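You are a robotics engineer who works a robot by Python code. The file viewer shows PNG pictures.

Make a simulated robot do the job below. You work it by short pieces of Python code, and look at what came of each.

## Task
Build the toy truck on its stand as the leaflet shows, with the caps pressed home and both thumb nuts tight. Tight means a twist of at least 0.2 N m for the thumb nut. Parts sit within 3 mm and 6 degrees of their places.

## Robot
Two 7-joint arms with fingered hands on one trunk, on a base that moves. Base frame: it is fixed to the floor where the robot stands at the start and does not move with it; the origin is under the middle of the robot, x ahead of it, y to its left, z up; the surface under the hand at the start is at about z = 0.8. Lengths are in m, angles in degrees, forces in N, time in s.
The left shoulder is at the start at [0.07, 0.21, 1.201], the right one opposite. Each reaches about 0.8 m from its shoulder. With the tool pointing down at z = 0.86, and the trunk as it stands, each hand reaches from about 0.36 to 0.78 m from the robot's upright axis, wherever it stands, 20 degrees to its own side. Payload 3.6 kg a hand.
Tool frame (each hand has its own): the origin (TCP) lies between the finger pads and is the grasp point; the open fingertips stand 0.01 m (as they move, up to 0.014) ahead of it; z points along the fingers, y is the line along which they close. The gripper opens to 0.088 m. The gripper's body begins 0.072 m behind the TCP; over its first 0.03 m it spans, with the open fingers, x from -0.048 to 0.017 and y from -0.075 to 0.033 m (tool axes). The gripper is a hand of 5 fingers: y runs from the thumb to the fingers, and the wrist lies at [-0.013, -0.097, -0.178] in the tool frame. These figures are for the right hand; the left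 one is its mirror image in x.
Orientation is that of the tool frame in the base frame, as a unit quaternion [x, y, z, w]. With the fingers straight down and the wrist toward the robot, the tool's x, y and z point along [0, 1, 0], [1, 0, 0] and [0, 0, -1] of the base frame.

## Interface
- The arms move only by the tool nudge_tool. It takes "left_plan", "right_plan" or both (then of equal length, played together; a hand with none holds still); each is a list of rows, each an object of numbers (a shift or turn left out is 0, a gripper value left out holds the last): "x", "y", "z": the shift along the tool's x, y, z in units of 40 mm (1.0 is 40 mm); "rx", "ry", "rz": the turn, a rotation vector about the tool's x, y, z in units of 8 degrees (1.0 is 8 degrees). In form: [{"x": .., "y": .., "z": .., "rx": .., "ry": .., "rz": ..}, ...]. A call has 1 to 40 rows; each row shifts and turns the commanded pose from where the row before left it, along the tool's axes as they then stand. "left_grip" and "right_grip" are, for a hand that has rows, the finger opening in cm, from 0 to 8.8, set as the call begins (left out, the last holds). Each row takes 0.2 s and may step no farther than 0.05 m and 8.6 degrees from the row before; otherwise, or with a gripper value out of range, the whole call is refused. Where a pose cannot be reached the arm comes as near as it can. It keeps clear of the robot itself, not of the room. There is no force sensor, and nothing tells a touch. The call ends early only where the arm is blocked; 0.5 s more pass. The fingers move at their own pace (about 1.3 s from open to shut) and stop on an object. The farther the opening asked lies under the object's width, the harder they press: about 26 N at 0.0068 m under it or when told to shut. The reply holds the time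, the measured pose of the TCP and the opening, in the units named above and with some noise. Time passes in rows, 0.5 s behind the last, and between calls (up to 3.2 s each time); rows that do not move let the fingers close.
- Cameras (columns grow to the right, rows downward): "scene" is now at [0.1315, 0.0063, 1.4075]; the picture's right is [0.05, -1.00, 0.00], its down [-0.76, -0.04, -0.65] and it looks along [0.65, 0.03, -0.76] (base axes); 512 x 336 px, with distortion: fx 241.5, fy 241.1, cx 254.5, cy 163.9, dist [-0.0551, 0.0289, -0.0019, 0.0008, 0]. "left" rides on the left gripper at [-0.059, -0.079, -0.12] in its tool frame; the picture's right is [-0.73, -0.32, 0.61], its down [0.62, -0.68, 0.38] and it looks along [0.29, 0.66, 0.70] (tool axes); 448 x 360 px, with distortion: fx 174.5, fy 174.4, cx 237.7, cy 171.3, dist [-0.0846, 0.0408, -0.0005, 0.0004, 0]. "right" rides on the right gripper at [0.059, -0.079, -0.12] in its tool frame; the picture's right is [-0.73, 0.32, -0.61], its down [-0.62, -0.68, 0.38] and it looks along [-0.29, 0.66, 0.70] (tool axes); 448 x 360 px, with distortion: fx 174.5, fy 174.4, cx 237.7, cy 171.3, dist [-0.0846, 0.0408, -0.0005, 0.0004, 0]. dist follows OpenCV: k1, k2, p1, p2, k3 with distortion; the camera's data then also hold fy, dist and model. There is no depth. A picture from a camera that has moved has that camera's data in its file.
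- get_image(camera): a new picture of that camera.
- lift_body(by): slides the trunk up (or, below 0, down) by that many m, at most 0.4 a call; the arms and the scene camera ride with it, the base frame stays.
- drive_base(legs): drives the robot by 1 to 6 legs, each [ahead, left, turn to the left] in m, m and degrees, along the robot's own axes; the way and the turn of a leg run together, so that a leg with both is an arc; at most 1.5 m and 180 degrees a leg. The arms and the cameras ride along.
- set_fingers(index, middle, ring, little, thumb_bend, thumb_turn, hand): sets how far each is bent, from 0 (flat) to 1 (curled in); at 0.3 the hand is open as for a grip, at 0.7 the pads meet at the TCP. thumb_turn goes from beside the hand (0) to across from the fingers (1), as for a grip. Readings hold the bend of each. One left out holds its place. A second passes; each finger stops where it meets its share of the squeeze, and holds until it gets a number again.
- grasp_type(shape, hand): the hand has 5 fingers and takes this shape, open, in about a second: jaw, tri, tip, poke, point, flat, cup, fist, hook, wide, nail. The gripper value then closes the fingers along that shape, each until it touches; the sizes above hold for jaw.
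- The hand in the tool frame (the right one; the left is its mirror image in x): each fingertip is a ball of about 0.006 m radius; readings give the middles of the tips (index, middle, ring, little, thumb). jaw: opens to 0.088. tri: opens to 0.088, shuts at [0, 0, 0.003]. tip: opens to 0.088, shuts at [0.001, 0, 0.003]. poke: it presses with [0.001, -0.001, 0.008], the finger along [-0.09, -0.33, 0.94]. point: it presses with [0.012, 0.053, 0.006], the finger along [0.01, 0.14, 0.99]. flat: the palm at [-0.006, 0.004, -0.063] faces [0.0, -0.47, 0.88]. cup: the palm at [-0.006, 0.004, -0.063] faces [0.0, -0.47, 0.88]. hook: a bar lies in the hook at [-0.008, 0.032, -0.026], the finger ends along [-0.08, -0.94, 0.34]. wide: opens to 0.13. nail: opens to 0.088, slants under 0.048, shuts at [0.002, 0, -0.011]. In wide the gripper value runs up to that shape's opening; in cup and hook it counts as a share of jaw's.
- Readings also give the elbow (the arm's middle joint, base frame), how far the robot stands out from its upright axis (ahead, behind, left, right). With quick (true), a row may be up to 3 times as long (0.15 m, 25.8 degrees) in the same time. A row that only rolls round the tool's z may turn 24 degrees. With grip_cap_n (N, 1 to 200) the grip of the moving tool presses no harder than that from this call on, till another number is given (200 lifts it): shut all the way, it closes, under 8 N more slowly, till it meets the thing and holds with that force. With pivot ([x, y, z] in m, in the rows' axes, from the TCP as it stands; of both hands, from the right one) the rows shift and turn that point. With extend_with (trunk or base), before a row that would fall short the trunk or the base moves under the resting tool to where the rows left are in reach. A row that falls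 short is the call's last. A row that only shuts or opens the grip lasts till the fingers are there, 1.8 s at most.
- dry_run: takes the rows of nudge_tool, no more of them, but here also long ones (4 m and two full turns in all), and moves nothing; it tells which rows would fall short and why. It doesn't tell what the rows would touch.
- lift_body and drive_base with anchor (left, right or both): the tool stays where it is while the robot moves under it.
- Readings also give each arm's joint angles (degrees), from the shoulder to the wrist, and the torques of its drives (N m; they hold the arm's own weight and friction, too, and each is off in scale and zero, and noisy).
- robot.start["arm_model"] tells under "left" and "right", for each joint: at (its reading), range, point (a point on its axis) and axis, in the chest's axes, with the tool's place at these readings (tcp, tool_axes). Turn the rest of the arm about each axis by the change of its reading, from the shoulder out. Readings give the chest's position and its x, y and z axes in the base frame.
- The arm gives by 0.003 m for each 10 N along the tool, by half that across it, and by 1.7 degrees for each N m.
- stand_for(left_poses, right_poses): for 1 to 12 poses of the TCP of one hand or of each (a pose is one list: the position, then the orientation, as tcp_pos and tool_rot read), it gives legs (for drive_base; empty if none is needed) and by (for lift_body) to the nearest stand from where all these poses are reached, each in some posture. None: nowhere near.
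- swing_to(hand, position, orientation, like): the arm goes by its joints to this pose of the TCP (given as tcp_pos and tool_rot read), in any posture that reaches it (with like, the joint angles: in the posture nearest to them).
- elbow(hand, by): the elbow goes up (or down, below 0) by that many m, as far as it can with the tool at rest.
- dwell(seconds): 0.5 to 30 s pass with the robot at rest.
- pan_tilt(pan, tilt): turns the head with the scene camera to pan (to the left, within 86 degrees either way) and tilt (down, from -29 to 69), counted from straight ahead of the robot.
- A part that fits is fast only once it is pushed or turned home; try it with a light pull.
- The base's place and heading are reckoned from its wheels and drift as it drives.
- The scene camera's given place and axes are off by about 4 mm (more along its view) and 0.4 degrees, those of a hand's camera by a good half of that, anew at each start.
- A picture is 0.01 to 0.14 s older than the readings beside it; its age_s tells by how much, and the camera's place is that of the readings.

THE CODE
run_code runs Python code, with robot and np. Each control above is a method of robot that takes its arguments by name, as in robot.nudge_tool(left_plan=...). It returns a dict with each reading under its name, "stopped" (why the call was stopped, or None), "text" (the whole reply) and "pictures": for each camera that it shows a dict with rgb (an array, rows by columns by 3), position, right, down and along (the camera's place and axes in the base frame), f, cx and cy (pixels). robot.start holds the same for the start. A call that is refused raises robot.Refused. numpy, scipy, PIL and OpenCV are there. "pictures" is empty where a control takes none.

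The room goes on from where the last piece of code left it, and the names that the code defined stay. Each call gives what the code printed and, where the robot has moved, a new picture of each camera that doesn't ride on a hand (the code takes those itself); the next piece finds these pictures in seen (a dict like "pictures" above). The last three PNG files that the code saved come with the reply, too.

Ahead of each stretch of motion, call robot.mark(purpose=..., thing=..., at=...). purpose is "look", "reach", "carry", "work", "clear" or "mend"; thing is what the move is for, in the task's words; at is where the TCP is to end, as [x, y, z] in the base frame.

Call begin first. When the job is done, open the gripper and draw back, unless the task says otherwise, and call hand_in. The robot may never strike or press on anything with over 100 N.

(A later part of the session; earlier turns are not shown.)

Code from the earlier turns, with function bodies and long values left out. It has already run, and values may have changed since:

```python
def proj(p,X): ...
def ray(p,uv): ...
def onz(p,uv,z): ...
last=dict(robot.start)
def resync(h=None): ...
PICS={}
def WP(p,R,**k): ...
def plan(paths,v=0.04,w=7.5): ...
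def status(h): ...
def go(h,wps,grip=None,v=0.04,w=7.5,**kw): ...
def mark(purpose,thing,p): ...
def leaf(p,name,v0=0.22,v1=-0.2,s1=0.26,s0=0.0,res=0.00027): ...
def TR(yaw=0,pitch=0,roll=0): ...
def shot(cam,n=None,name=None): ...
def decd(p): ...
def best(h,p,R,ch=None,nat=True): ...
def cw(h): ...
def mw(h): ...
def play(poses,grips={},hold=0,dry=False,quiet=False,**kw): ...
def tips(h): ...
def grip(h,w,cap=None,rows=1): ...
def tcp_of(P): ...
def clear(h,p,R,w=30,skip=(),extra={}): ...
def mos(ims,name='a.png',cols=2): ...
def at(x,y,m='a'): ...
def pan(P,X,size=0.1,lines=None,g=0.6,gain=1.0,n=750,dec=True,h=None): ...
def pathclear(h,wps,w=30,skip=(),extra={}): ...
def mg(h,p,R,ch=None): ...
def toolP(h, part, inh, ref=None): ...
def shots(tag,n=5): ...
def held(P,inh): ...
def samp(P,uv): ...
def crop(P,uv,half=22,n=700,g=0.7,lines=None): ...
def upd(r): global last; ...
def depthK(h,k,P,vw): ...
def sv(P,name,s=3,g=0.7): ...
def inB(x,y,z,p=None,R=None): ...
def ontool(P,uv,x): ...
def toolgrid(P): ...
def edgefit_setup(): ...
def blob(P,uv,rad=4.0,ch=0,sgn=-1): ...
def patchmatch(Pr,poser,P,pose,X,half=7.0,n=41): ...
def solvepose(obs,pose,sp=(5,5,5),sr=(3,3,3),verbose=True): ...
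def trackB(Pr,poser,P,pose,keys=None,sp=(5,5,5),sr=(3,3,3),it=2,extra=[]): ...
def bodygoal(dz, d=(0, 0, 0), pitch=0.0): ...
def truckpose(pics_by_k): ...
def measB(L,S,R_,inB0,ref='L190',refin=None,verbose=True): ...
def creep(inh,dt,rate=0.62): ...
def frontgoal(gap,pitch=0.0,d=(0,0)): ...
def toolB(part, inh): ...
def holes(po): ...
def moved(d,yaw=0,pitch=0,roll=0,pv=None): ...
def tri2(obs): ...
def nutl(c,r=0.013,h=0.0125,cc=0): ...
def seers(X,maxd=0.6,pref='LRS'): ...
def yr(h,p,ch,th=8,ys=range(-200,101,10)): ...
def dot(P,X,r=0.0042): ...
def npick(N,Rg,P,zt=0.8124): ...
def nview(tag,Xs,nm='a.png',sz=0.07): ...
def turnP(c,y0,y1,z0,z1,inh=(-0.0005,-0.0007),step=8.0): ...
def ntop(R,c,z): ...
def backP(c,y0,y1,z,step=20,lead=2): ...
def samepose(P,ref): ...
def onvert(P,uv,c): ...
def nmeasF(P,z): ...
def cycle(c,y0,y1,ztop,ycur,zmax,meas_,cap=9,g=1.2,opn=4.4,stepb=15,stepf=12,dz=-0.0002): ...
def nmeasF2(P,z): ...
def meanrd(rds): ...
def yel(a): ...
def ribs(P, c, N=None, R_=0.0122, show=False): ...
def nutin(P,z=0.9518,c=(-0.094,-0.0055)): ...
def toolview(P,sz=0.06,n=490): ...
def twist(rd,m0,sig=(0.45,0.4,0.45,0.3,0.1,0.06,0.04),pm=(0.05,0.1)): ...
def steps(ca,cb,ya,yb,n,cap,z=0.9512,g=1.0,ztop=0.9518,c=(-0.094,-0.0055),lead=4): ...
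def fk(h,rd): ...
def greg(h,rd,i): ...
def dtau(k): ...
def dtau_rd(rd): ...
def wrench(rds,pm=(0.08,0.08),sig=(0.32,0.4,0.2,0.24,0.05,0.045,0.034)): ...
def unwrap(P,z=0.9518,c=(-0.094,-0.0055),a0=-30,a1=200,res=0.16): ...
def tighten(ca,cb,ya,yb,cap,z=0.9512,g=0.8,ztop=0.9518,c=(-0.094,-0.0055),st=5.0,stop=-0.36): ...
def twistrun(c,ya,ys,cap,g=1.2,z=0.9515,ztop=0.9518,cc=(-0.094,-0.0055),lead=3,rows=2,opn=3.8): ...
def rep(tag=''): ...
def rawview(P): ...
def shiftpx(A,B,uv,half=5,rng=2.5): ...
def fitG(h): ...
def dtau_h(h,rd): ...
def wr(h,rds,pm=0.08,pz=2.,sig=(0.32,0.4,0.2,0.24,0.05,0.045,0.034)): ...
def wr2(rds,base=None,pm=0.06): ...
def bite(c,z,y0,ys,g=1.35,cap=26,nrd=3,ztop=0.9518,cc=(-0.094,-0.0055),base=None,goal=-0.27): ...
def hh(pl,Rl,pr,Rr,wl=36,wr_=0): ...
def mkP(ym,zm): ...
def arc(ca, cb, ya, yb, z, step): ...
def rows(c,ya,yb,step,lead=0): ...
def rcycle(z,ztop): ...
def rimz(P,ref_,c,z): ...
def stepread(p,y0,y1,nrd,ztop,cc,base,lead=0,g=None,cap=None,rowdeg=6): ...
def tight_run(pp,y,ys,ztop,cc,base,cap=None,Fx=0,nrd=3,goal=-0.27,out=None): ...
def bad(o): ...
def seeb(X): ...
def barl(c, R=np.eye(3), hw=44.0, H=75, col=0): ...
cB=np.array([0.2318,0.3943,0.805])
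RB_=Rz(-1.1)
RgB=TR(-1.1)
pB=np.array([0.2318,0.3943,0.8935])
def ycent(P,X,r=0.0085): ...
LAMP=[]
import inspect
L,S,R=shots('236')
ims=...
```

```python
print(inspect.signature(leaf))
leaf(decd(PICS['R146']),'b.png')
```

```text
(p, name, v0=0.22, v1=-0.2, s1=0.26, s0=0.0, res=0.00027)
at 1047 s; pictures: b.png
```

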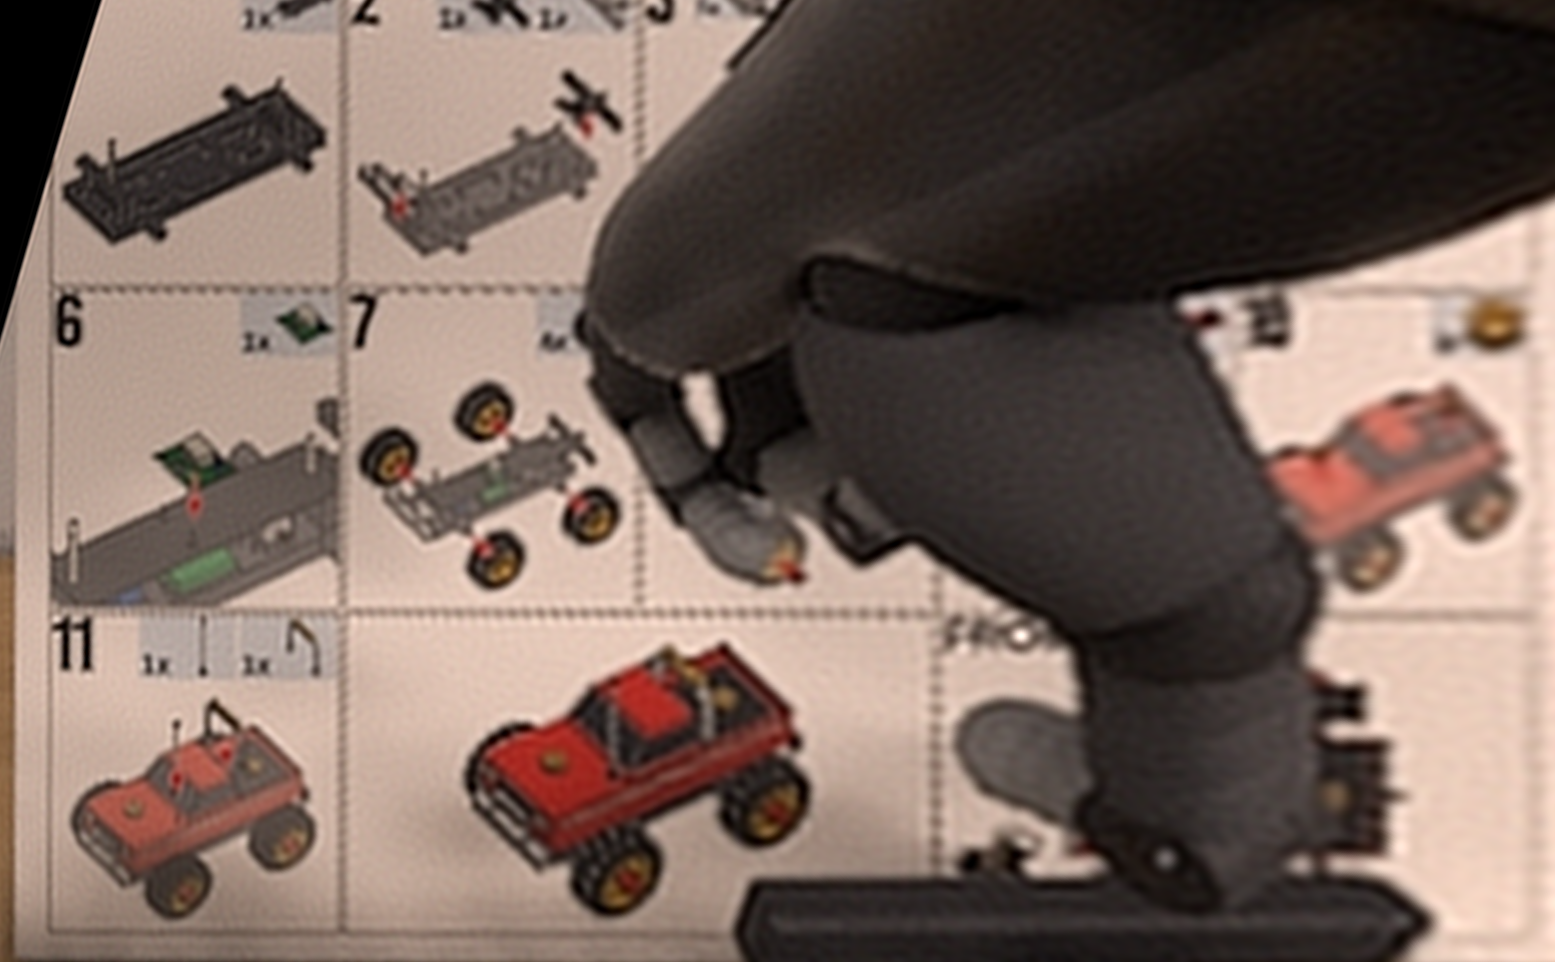

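```python
mark('reach','roll bar',np.array([0.2312,0.3937,0.8935]))
pc=np.array([0.2312-0.0028,0.3937+0.002,0.8935+0.002])
r=go('left',[WP(pc,RgB)],grip=2.4,v=0.012)
status('left'); tips('left')
L,S,R=shots('237')
print(tcp_of(L))
ims=[pan(L,np.array([0.2318,0.3943,0.885]),0.09,g=0.7),pan(S,np.array([0.2318,0.3943,0.88]),0.12),pan(R,np.array([0.2318,0.3943,0.88]),0.14),pan(L,np.array([0.2318,0.3943,0.85]),0.18,g=0.7)]
mos(ims,'a.png',2)
```

```text
left tcp [0.2329 0.3924 0.8939] err mm [ 4.5 -3.3 -1.6] deg [-0.3 -0.2 -0.6] w 0.0223 q [91.5, 60.9, -119.1, 73.9, 72.5, -31.1, 41.7]
left tcp [0.2329 0.3924 0.8939] err mm [ 4.5 -3.3 -1.6] deg [-0.3 -0.2 -0.6] w 0.0223 q [91.5, 60.9, -119.1, 73.9, 72.5, -31.1, 41.7]
tri 0.0223 bend [0.59, 0.59, 0.95, 0.96, 0.6, 1.0] tips [[-7.2, 18.5, 3.0], [6.6, 18.6, 3.9], [20.6, -6.3, -45.7], [31.3, -6.9, -52.1], [0.0, -18.0, 3.2]]
(array([0.2319, 0.3924, 0.8941]), array([[ 0.0285,  0.9996,  0.0041],
       [ 0.9996, -0.0285, -0.0045],
       [-0.0044,  0.0042, -1.    ]]))
at 1048 s; pictures: scene, a.png
```

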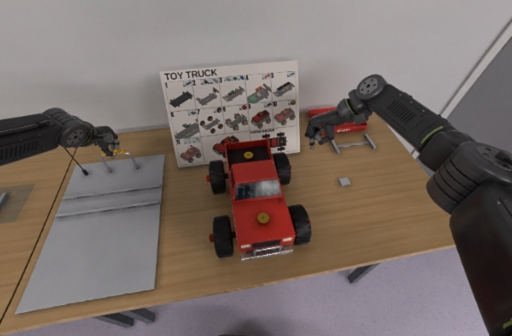

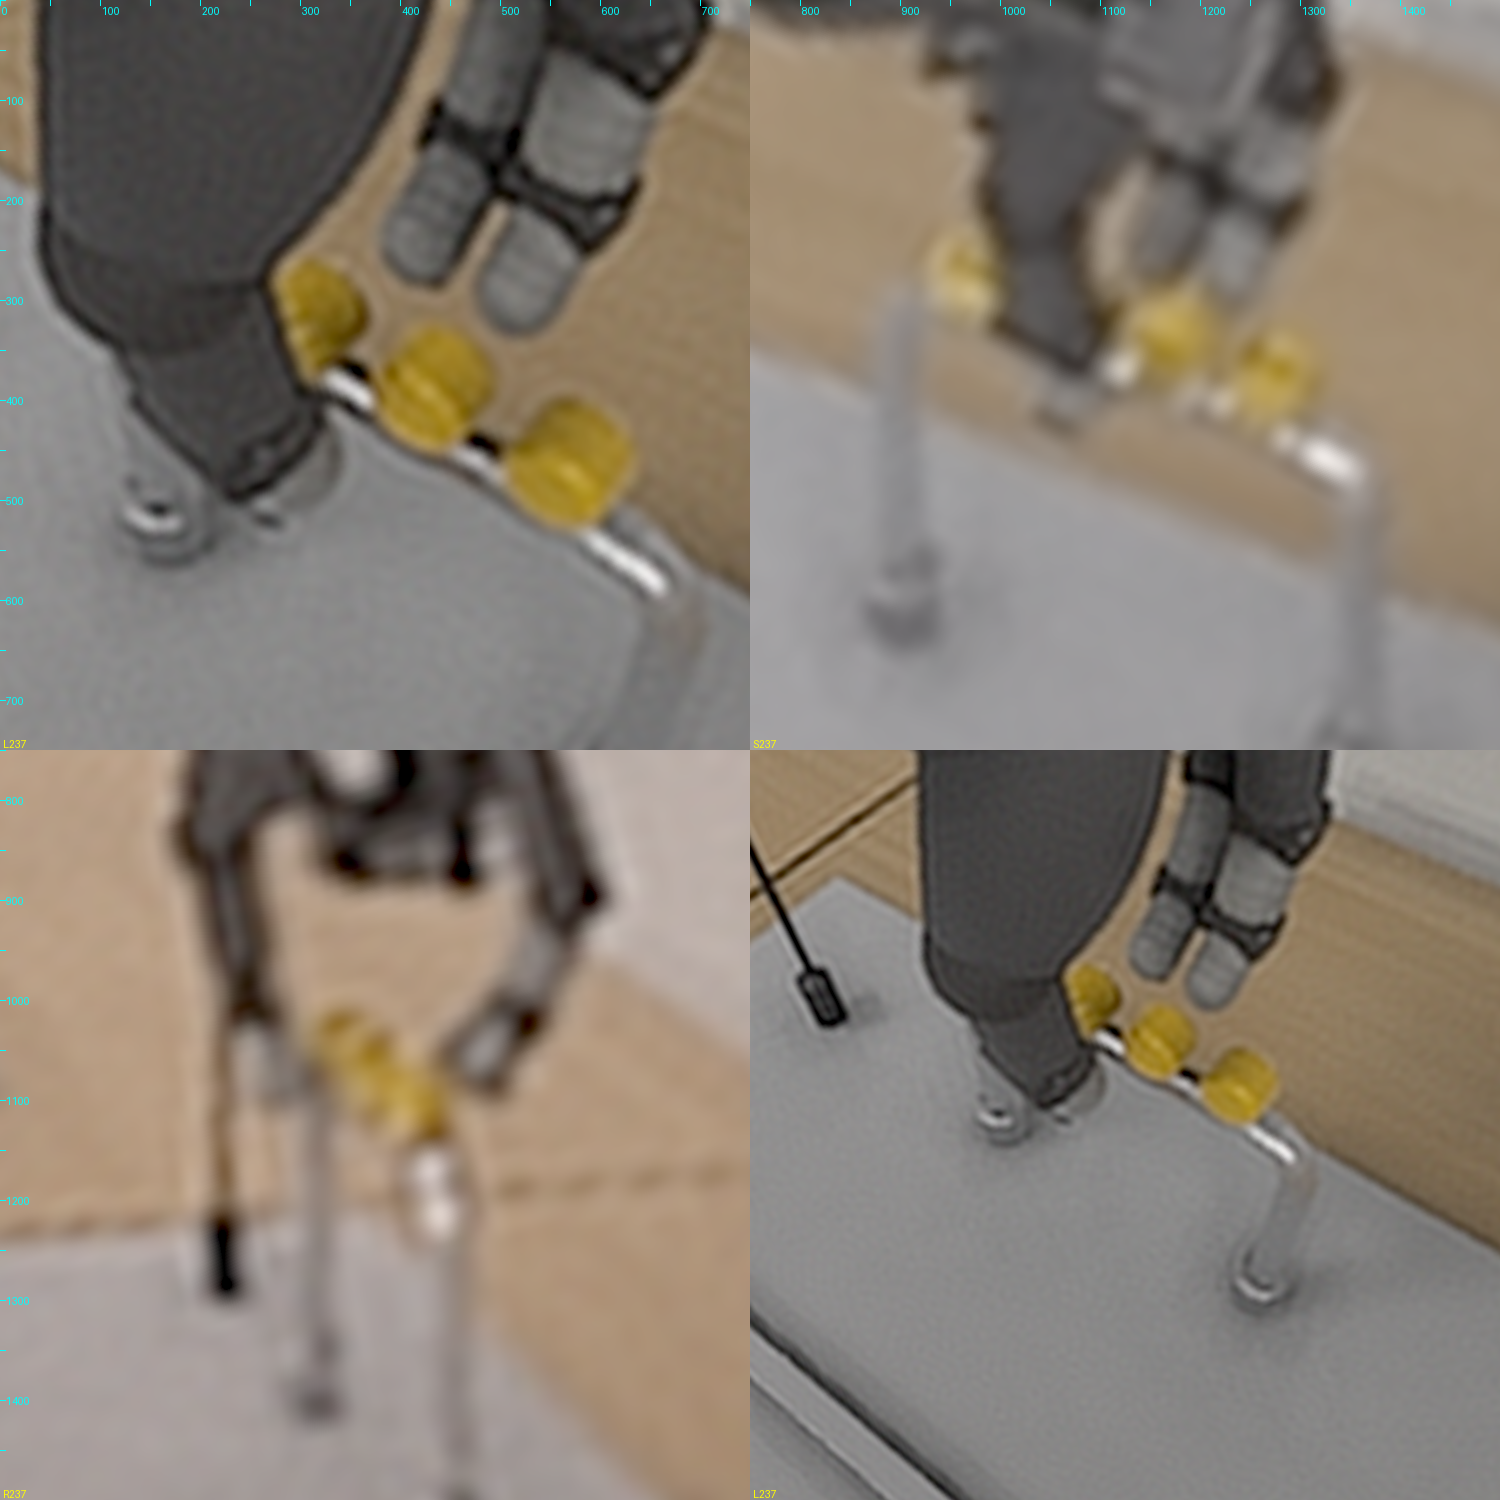

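```python
p0,R0=tcp_of(L)
for i in (0,1):
    X=LAMP[i]
    a=ycent(PICS['L236'] if False else PICS['L236'],X); b=ycent(L,X)
    print(a,b)
    try:
        Xa=onz(PICS['L236'],a,0.8905); Xb=onz(L,b,0.8905)
        print(np.round(Xa*1e3,1),np.round(Xb*1e3,1), np.round(R0.T@(Xb-p0)*1e3,1))
        print(tri2([(PICS['L236'],a),(L,b)]))
    except Exception as e: print(e)
# lamp positions from the 18 mm spacing
d0=ray(L,ycent(L,LAMP[0])); d1=ray(L,ycent(L,LAMP[1]))
print(d0,d1)
for z in (0.888,0.8905,0.893):
    A=onz(L,ycent(L,LAMP[0]),z);B=onz(L,ycent(L,LAMP[1]),z)
    print(z,np.round(A*1e3,1),np.round(B*1e3,1),np.linalg.norm(A-B), np.round(R0.T@(B+(B-A)/2-p0)*1e3,1))
for i in range(4):
    print(i,np.round(onvert(R,ycent(R,LAMP[i],0.005),LAMP[i][:2]),4) if False else '')
```

```text
[283.032  200.0378] [265.2652 187.2894]
[230.8 367.1 890.5] [230.7 367.5 890.5] [-24.9  -0.4   3.7]
(array([0.2304, 0.3672, 0.8911]), [array([-0.14,  0.19]), array([ 0.16, -0.22])])
[268.5937 210.6052] [249.4817 199.7079]
[231.  384.9 890.5] [230.9 385.3 890.5] [-7.1 -0.8  3.6]
(array([0.2306, 0.3849, 0.8912]), [array([-0.1 ,  0.19]), array([ 0.12, -0.21])])
[ 0.5413  0.2107 -0.814 ] [ 0.5254  0.3202 -0.7883]
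0.888 [232.4 368.2 888. ] [232.6 386.3 888. ] 0.01817093328001333 [3.  0.7 6.1]
0.8905 [230.7 367.5 890.5] [230.9 385.3 890.5] 0.017802552894098024 [ 1.8 -0.9  3.6]
0.893 [229.1 366.9 893. ] [229.2 384.3 893. ] 0.017434172508182664 [ 0.5 -2.6  1.1]
0 
1 
2 
3
at 1048 s; pictures: none, as the robot has not moved
```

```python
pc=pc+np.array([-0.0013,0.0024,0.0])
r=go('left',[WP(pc,RgB)],grip=1.6,v=0.012,quiet=True)
F0=wr('left',last); print(np.round(F0[0],1))
r=grip('left',0,cap=12)
status('left'); tips('left')
print(np.round(wr('left',last)[0],1))
L,S,R=shots('238')
print(tcp_of(L))
ims=[pan(L,np.array([0.2318,0.3943,0.885]),0.09,g=0.7),pan(S,np.array([0.2318,0.3943,0.88]),0.12),pan(R,np.array([0.2318,0.3943,0.88]),0.14),pan(L,np.array([0.2318,0.3943,0.85]),0.18,g=0.7)]
mos(ims,'a.png',2)
```

```text
[-0.1 -0.1  0.2]
left tcp [0.2309 0.3938 0.8941] err mm [ 3.8 -4.3 -1.4] deg [-0.3 -0.2 -0.6] w 0.0071 q [91.5, 61.3, -119.1, 74.0, 72.7, -31.0, 41.3]
tri 0.0071 bend [0.68, 0.65, 0.95, 0.96, 0.66, 1.0] tips [[-7.4, 6.1, 4.2], [7.0, 12.2, 2.9], [21.2, -6.5, -46.8], [31.1, -6.2, -52.4], [0.1, -12.6, 3.1]]
left tcp [0.2309 0.3938 0.8941] err mm [ 3.8 -4.3 -1.4] deg [-0.3 -0.2 -0.6] w 0.0071 q [91.5, 61.3, -119.1, 74.0, 72.7, -31.0, 41.3]
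tri 0.0071 bend [0.68, 0.65, 0.95, 0.96, 0.66, 1.0] tips [[-7.4, 6.1, 4.2], [7.0, 12.2, 2.9], [21.2, -6.5, -46.8], [31.1, -6.2, -52.4], [0.1, -12.6, 3.1]]
[ 1.8  0.4 -1.8]
(array([0.2313, 0.3947, 0.8944]), array([[ 0.0286,  0.9996,  0.0057],
       [ 0.9996, -0.0286, -0.0057],
       [-0.0055,  0.0058, -1.    ]]))
at 1050 s; pictures: scene, a.png
```

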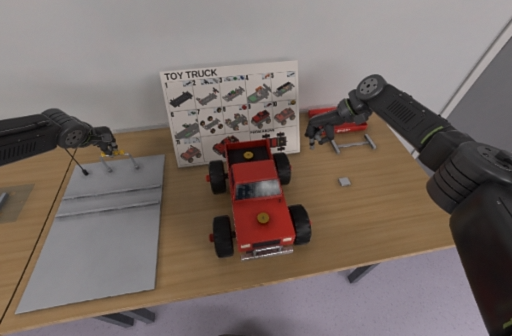

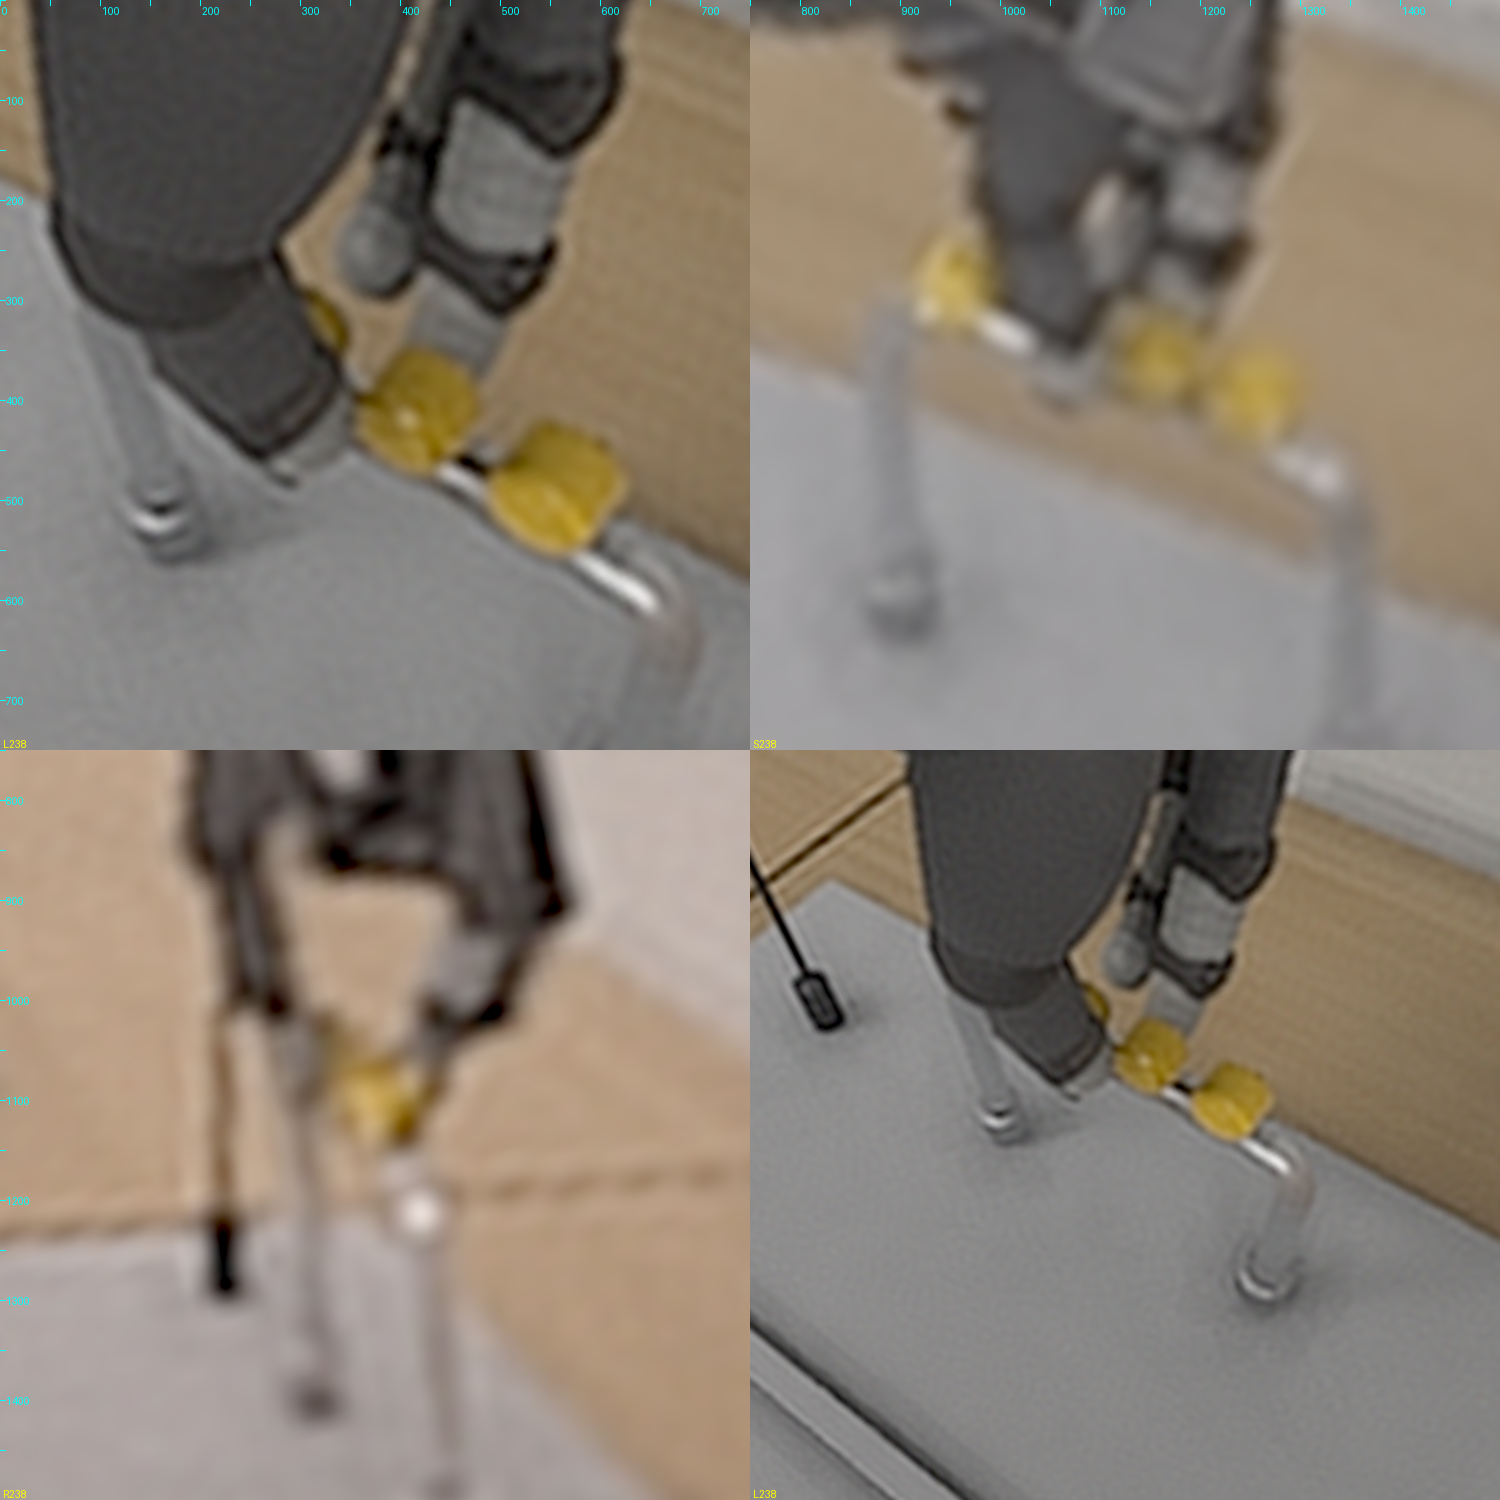

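```python
def tipl(P,h='left',T=None,r=0.006,idx=(0,1,4)):
    p0,R0=tcp_of(P); T=np.array(last[h+'_fingertips']) if T is None else np.array(T)
    o=[]
    for k,i in enumerate(idx):
        c=p0+R0@T[i]; d=c-P['position']; d/=np.linalg.norm(d); e1=np.cross(d,[0,0,1.]); e1/=np.linalg.norm(e1); e2=np.cross(d,e1)
        a=np.linspace(0,2*np.pi,30); o.append((c+r*(np.outer(np.cos(a),e1)+np.outer(np.sin(a),e2)),k))
    return o
T237=np.array([[-7.2, 18.5, 3.0], [6.6, 18.6, 3.9], [20.6, -6.3, -45.7], [31.3, -6.9, -52.1], [0.0, -18.0, 3.2]])/1e3
X=np.array([0.2318,0.3943,0.892])
ims=[pan(PICS['L237'],X,0.07,lines=tipl(PICS['L237'],T=T237),g=0.7),pan(L,X,0.07,lines=tipl(L),g=0.7),pan(PICS['R237'],X,0.1),pan(R,X,0.1)]
mos(ims,'a.png',2)
for i in (0,1):
    print(np.round(onz(L,ycent(L,LAMP[i]),0.8905)*1e3,1))
```

```text
[226.7 367.4 890.5]
[227.2 385.  890.5]
at 1050 s; pictures: a.png
```

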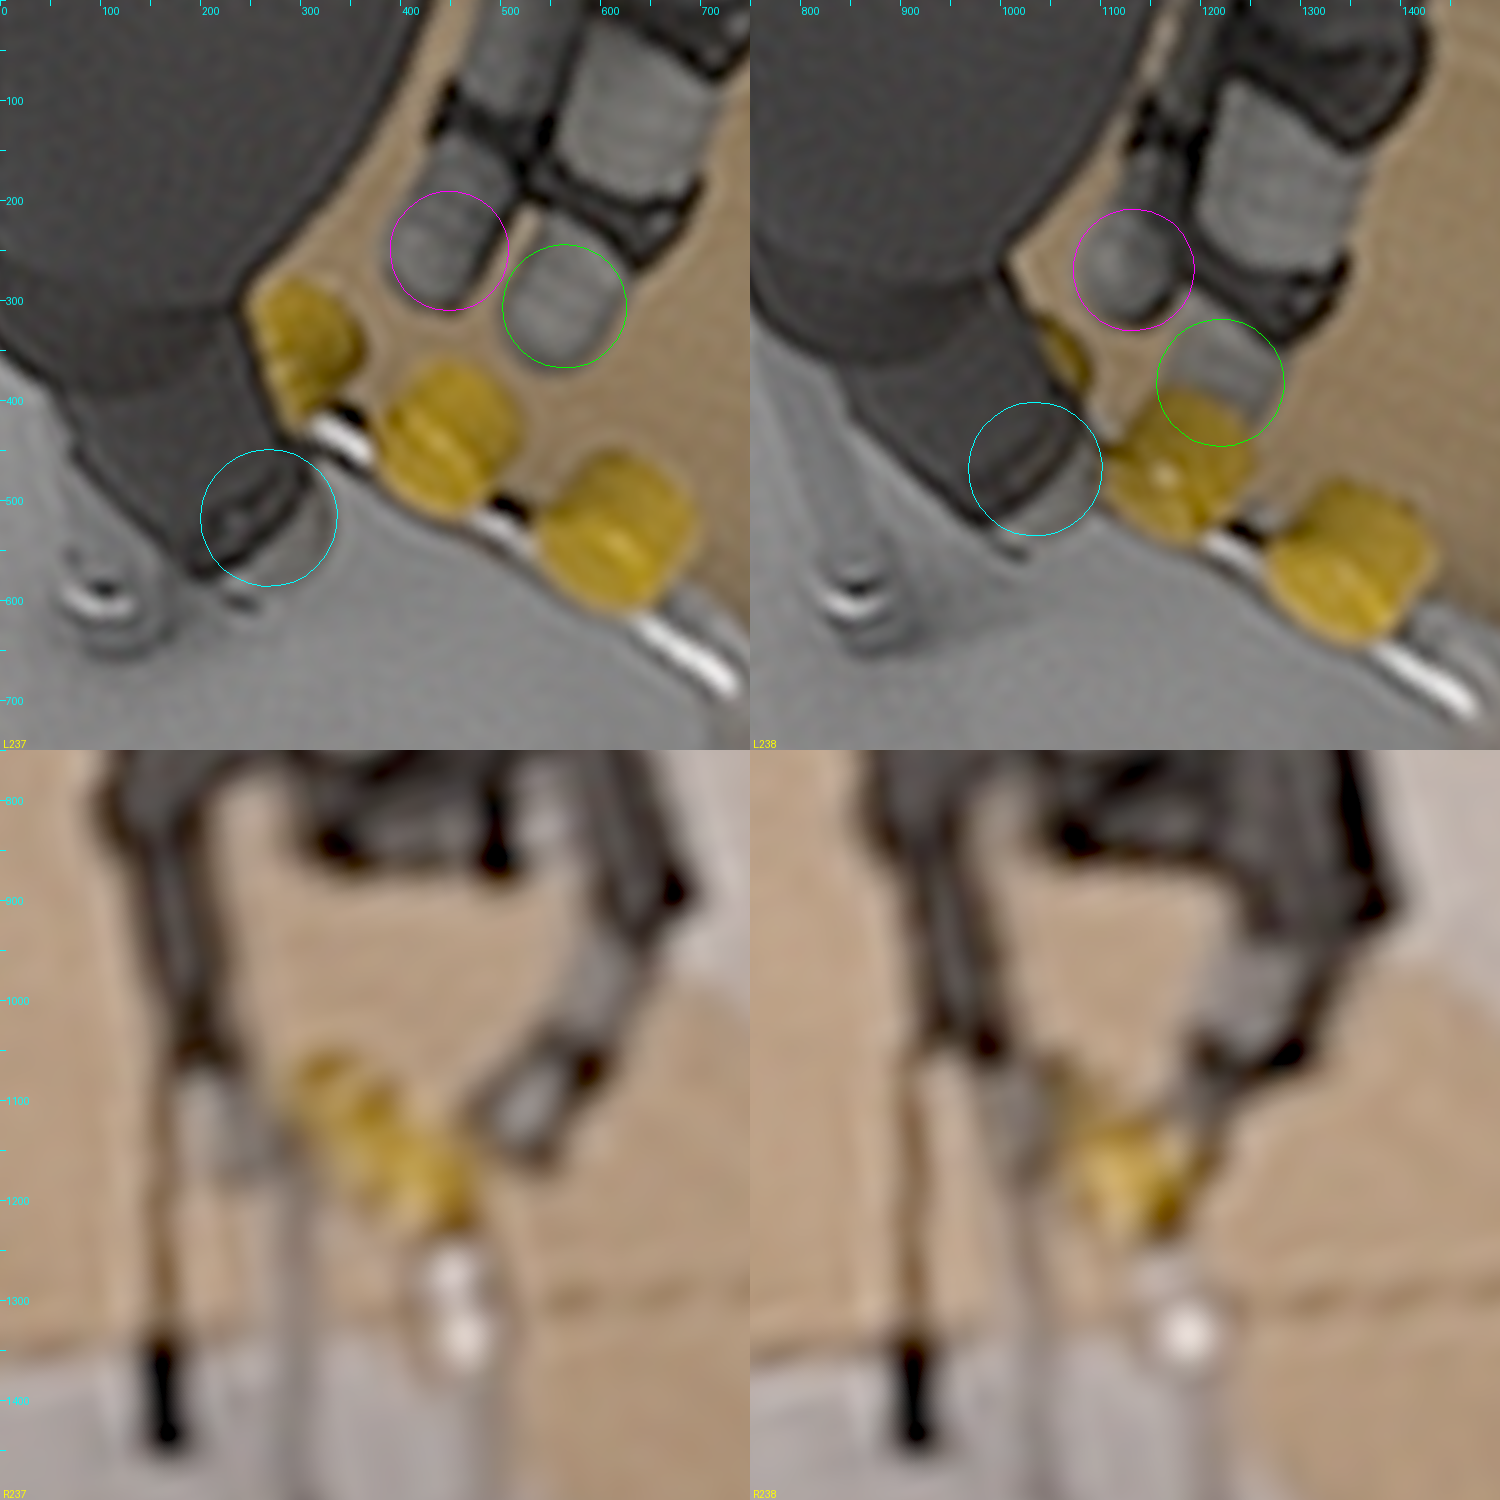

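```python
r=robot.get_image(camera='left')
print({k:r[k] for k in ('t','left_grip_width','left_bend','left_fingertips') if k in r})
```

```text
{}
at 1050 s; pictures: none, as the robot has not moved
```

```python
print(r.keys()); print(r['text'][:900])
L=shot('left',5,'L239')
ims=[pan(PICS['L238'],X,0.07,g=0.7),pan(L,X,0.07,g=0.7)]
mos(ims,'a.png',2)
```

```text
dict_keys(['stopped', 'text', 'taken', 'pictures'])
taken
at 1050 s; pictures: a.png
```

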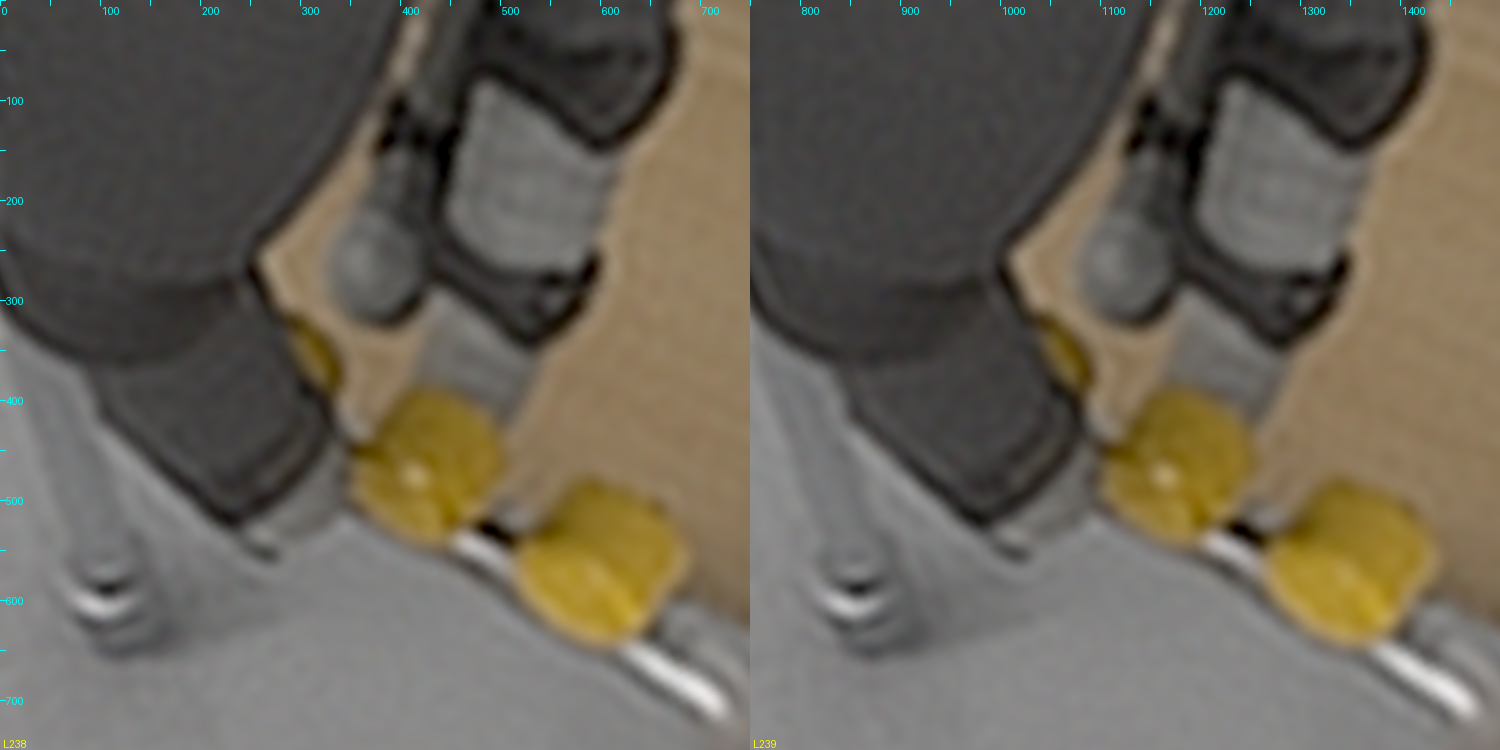

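```python
r=upd(robot.set_fingers(middle=0.73,hand='left'))
status('left'); tips('left'); print(np.round(wr('left',last)[0],1))
L,S,R=shots('240')
ims=[pan(PICS['L238'],X,0.07,g=0.7),pan(L,X,0.07,g=0.7,lines=tipl(L)),pan(R,np.array([0.2318,0.3943,0.86]),0.14),pan(S,np.array([0.2318,0.3943,0.86]),0.14)]
mos(ims,'a.png',2)
for i in (0,1):
    print(np.round(onz(L,ycent(L,LAMP[i]+np.array([-0.003,0,0])),0.8905)*1e3,1))
```

```text
left tcp [0.2309 0.394  0.8938] err mm [ 3.8 -4.2 -1.7] deg [-0.3 -0.2 -0.6] w 0.0038 q [91.5, 61.3, -119.1, 74.0, 72.8, -31.0, 41.2]
fingers 0.0038 bend [0.7, 0.71, 0.97, 0.98, 0.66, 1.0] tips [[-7.0, 4.9, 3.7], [8.7, 4.5, 0.9], [21.2, -6.2, -49.3], [30.3, -6.4, -53.8], [0.1, -12.6, 3.1]]
[ 0.2  0.1 -0.2]
[226.9 367.8 890.5]
[227.1 385.5 890.5]
at 1051 s; pictures: scene, a.png
```

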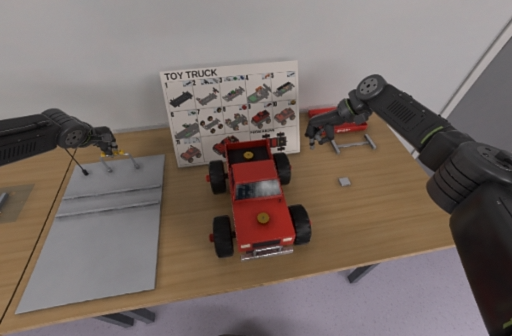

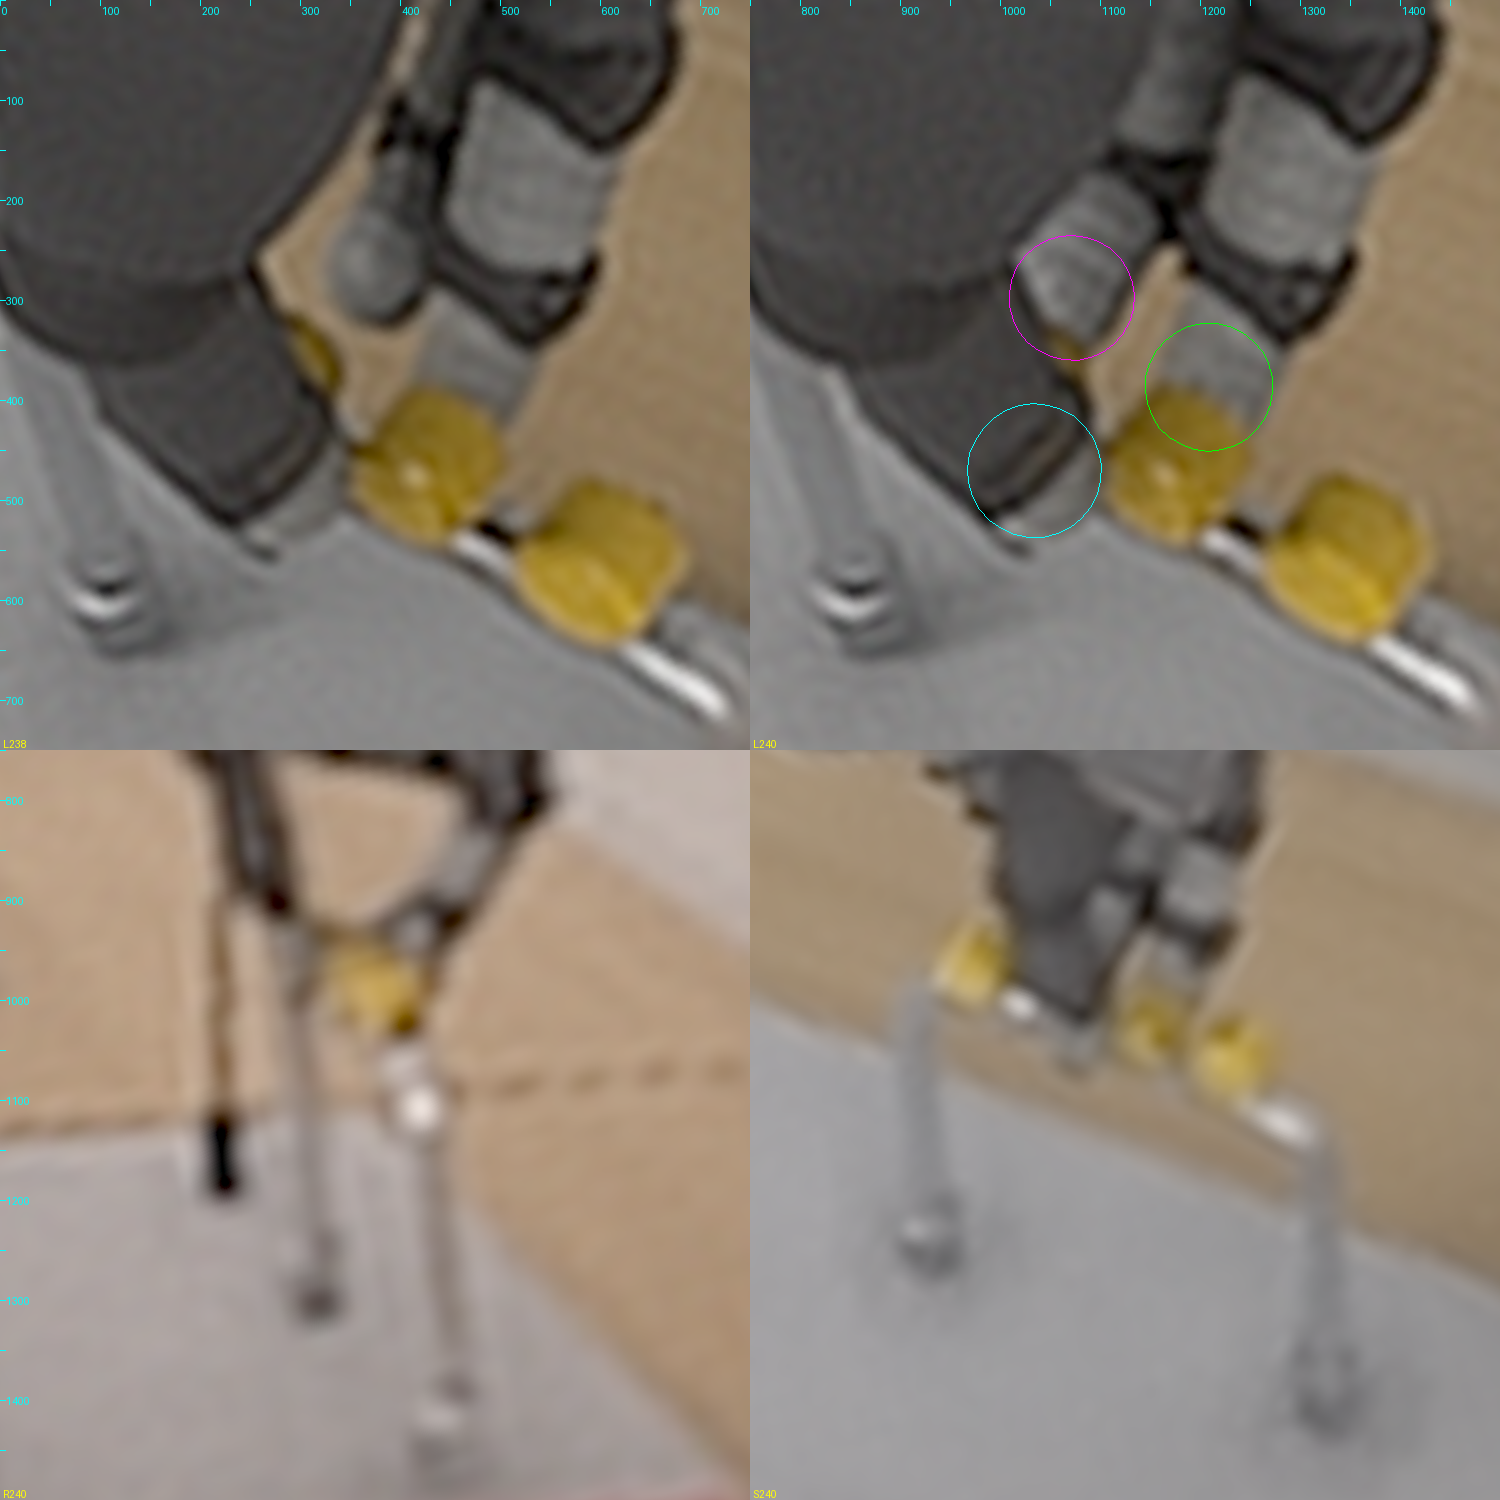

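```python
mark('carry','roll bar',np.array([0.0673,-0.0055,1.0]))
p1=pc+np.array([0.002,0,0.006]); p2=pc+np.array([0.002,0,0.02]); p3=pc+np.array([0.002,0,0.05])
r=go('left',[WP(p1,RgB,v=0.004),WP(p2,RgB,v=0.007),WP(p3,RgB,v=0.015)])
tips('left'); print(np.round(wr('left',last)[0],1))
L,S,R=shots('241')
Xb=np.array([0.2318,0.3943,0.90])
ims=[pan(L,X+[0,0,0.05],0.07,g=0.7,lines=tipl(L)),pan(L,Xb,0.18,g=0.7),pan(R,Xb-[0,0,0.02],0.2),pan(S,Xb-[0,0,0.02],0.2)]
mos(ims,'a.png',2)
```

```text
left tcp [0.2333 0.3938 0.9441] err mm [ 4.2 -4.3 -1.4] deg [-0.2 -0.3 -0.6] w 0.0038 q [96.6, 63.8, -116.3, 77.0, 75.2, -38.0, 37.1]
fingers 0.0038 bend [0.7, 0.72, 0.97, 0.98, 0.65, 1.0] tips [[-7.0, 5.3, 2.8], [8.3, 3.6, -0.3], [21.2, -6.2, -49.3], [30.3, -6.4, -53.8], [0.1, -12.6, 3.1]]
[-0.6 -0.   1. ]
at 1053 s; pictures: scene, a.png
```

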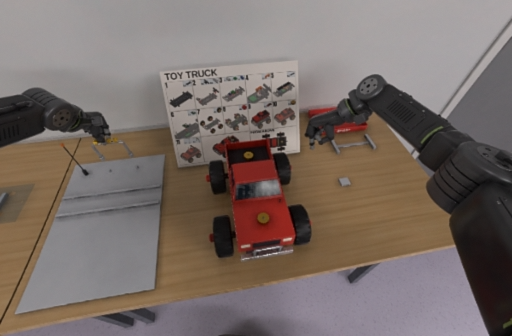

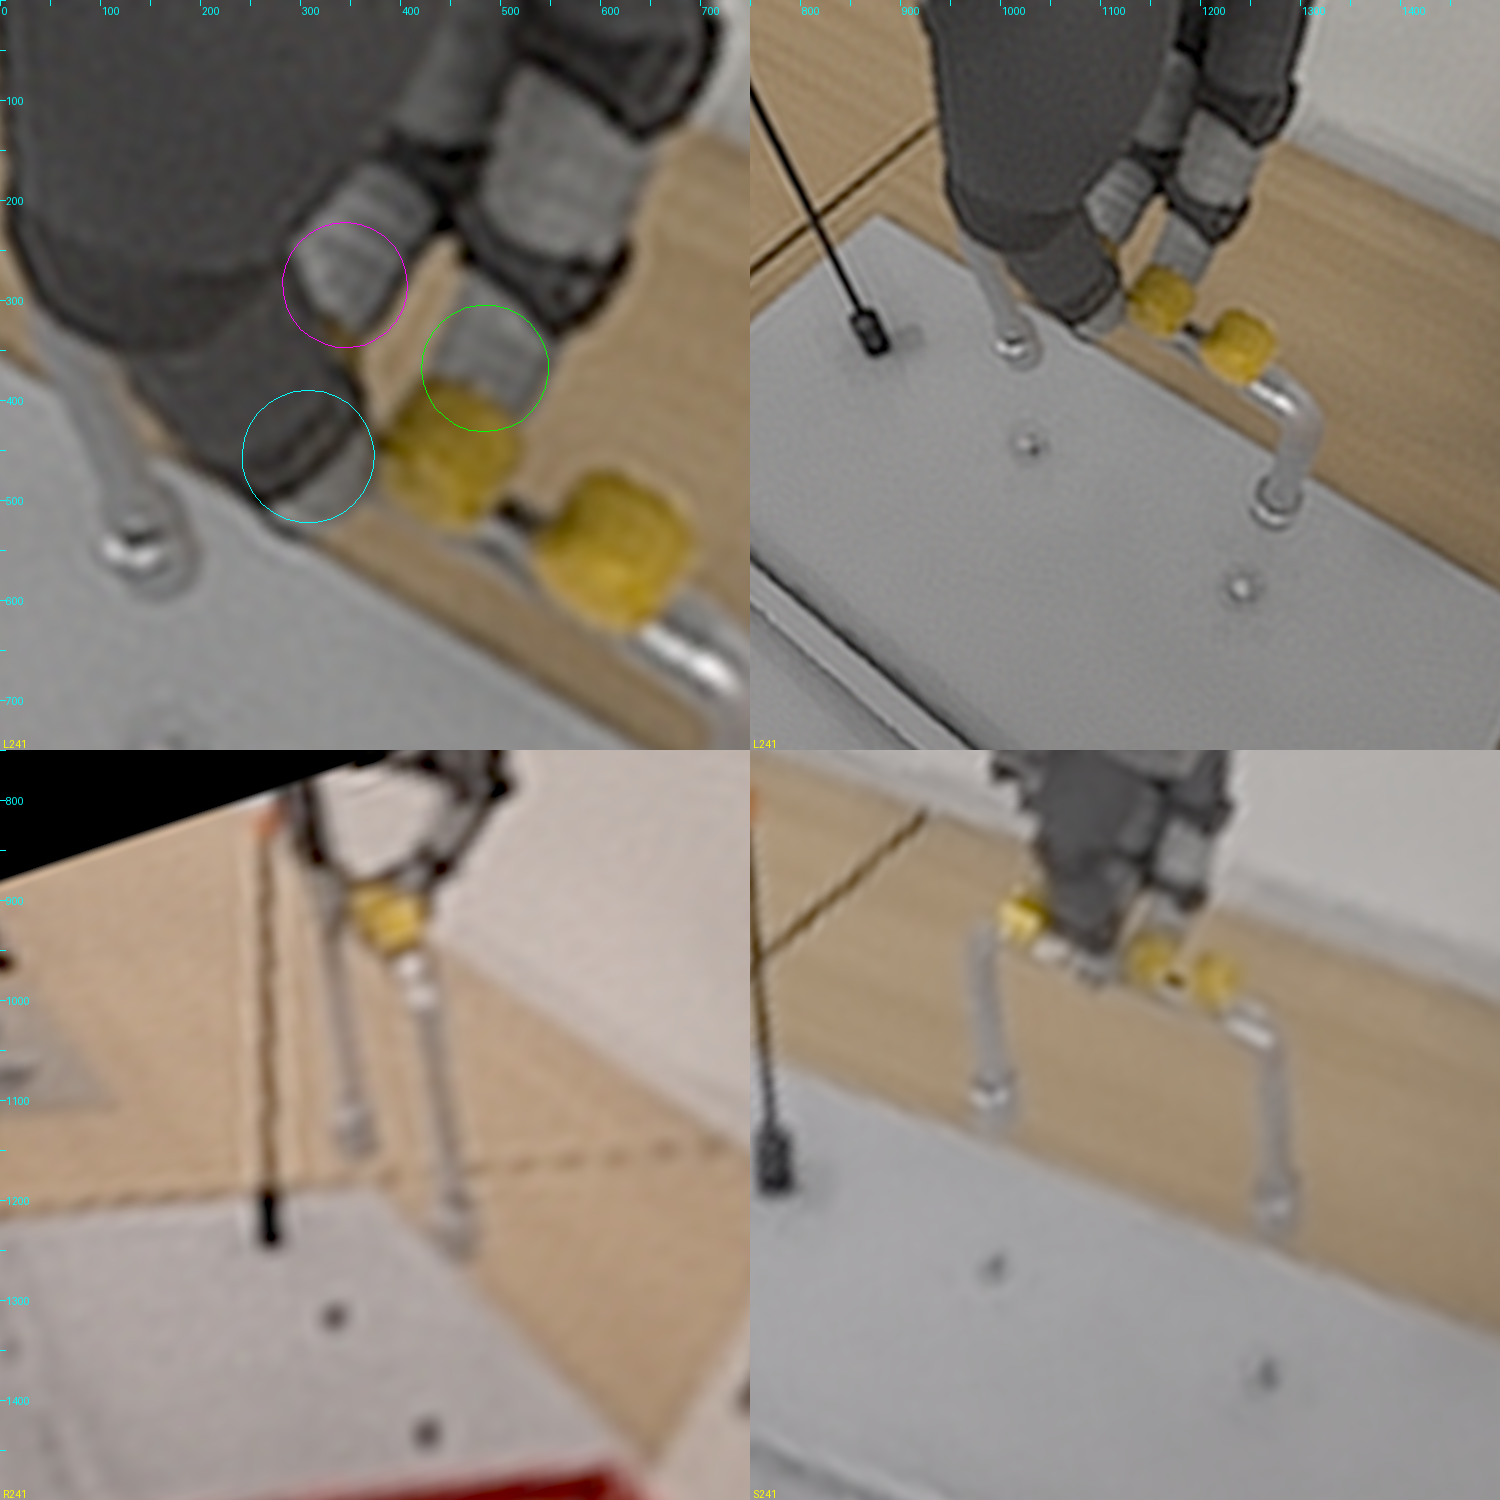

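```python
def barm(c,R,col=0,hw=44.0,H=76,rs=6.25,hs=14):
    f=lambda pts:(np.array(pts)/1000)@R.T+c; o=[]
    o.append((f([(0,-hw,0),(0,-hw,H-8),(0,-hw+8,H),(0,hw-8,H),(0,hw,H-8),(0,hw,0)]),col))
    a=np.linspace(0,2*np.pi,24)
    for s in (-1,1):
        for z in (0,hs): o.append((f(np.c_[rs*np.cos(a),s*hw+rs*np.sin(a),z+0*a]),col+1))
    for y in (-26.7,-8.9,8.9,26.7):
        for x in (-4.5,4.5): o.append((f(np.c_[x+0*a,y+6*np.cos(a),85.7+6*np.sin(a)]),col+2))
    return o
# holder pegs now visible: triangulate them
ims=[pan(L,np.array([0.2318,0.350,0.81]),0.04),pan(L,np.array([0.2318,0.438,0.81]),0.04),
     pan(L,np.array([0.239,0.350,0.862]),0.04),pan(L,np.array([0.239,0.438,0.862]),0.04)]
mos(ims,'a.png',2)
ims=[pan(R,np.array([0.238,0.394,0.865]),0.08),pan(S,np.array([0.238,0.394,0.89]),0.14),
     pan(PICS['L237'],np.array([0.2318,0.350,0.812]),0.04),pan(PICS['L237'],np.array([0.2318,0.438,0.812]),0.04)]
mos(ims,'b.png',2)
```

```text
at 1053 s; pictures: a.png, b.png
```

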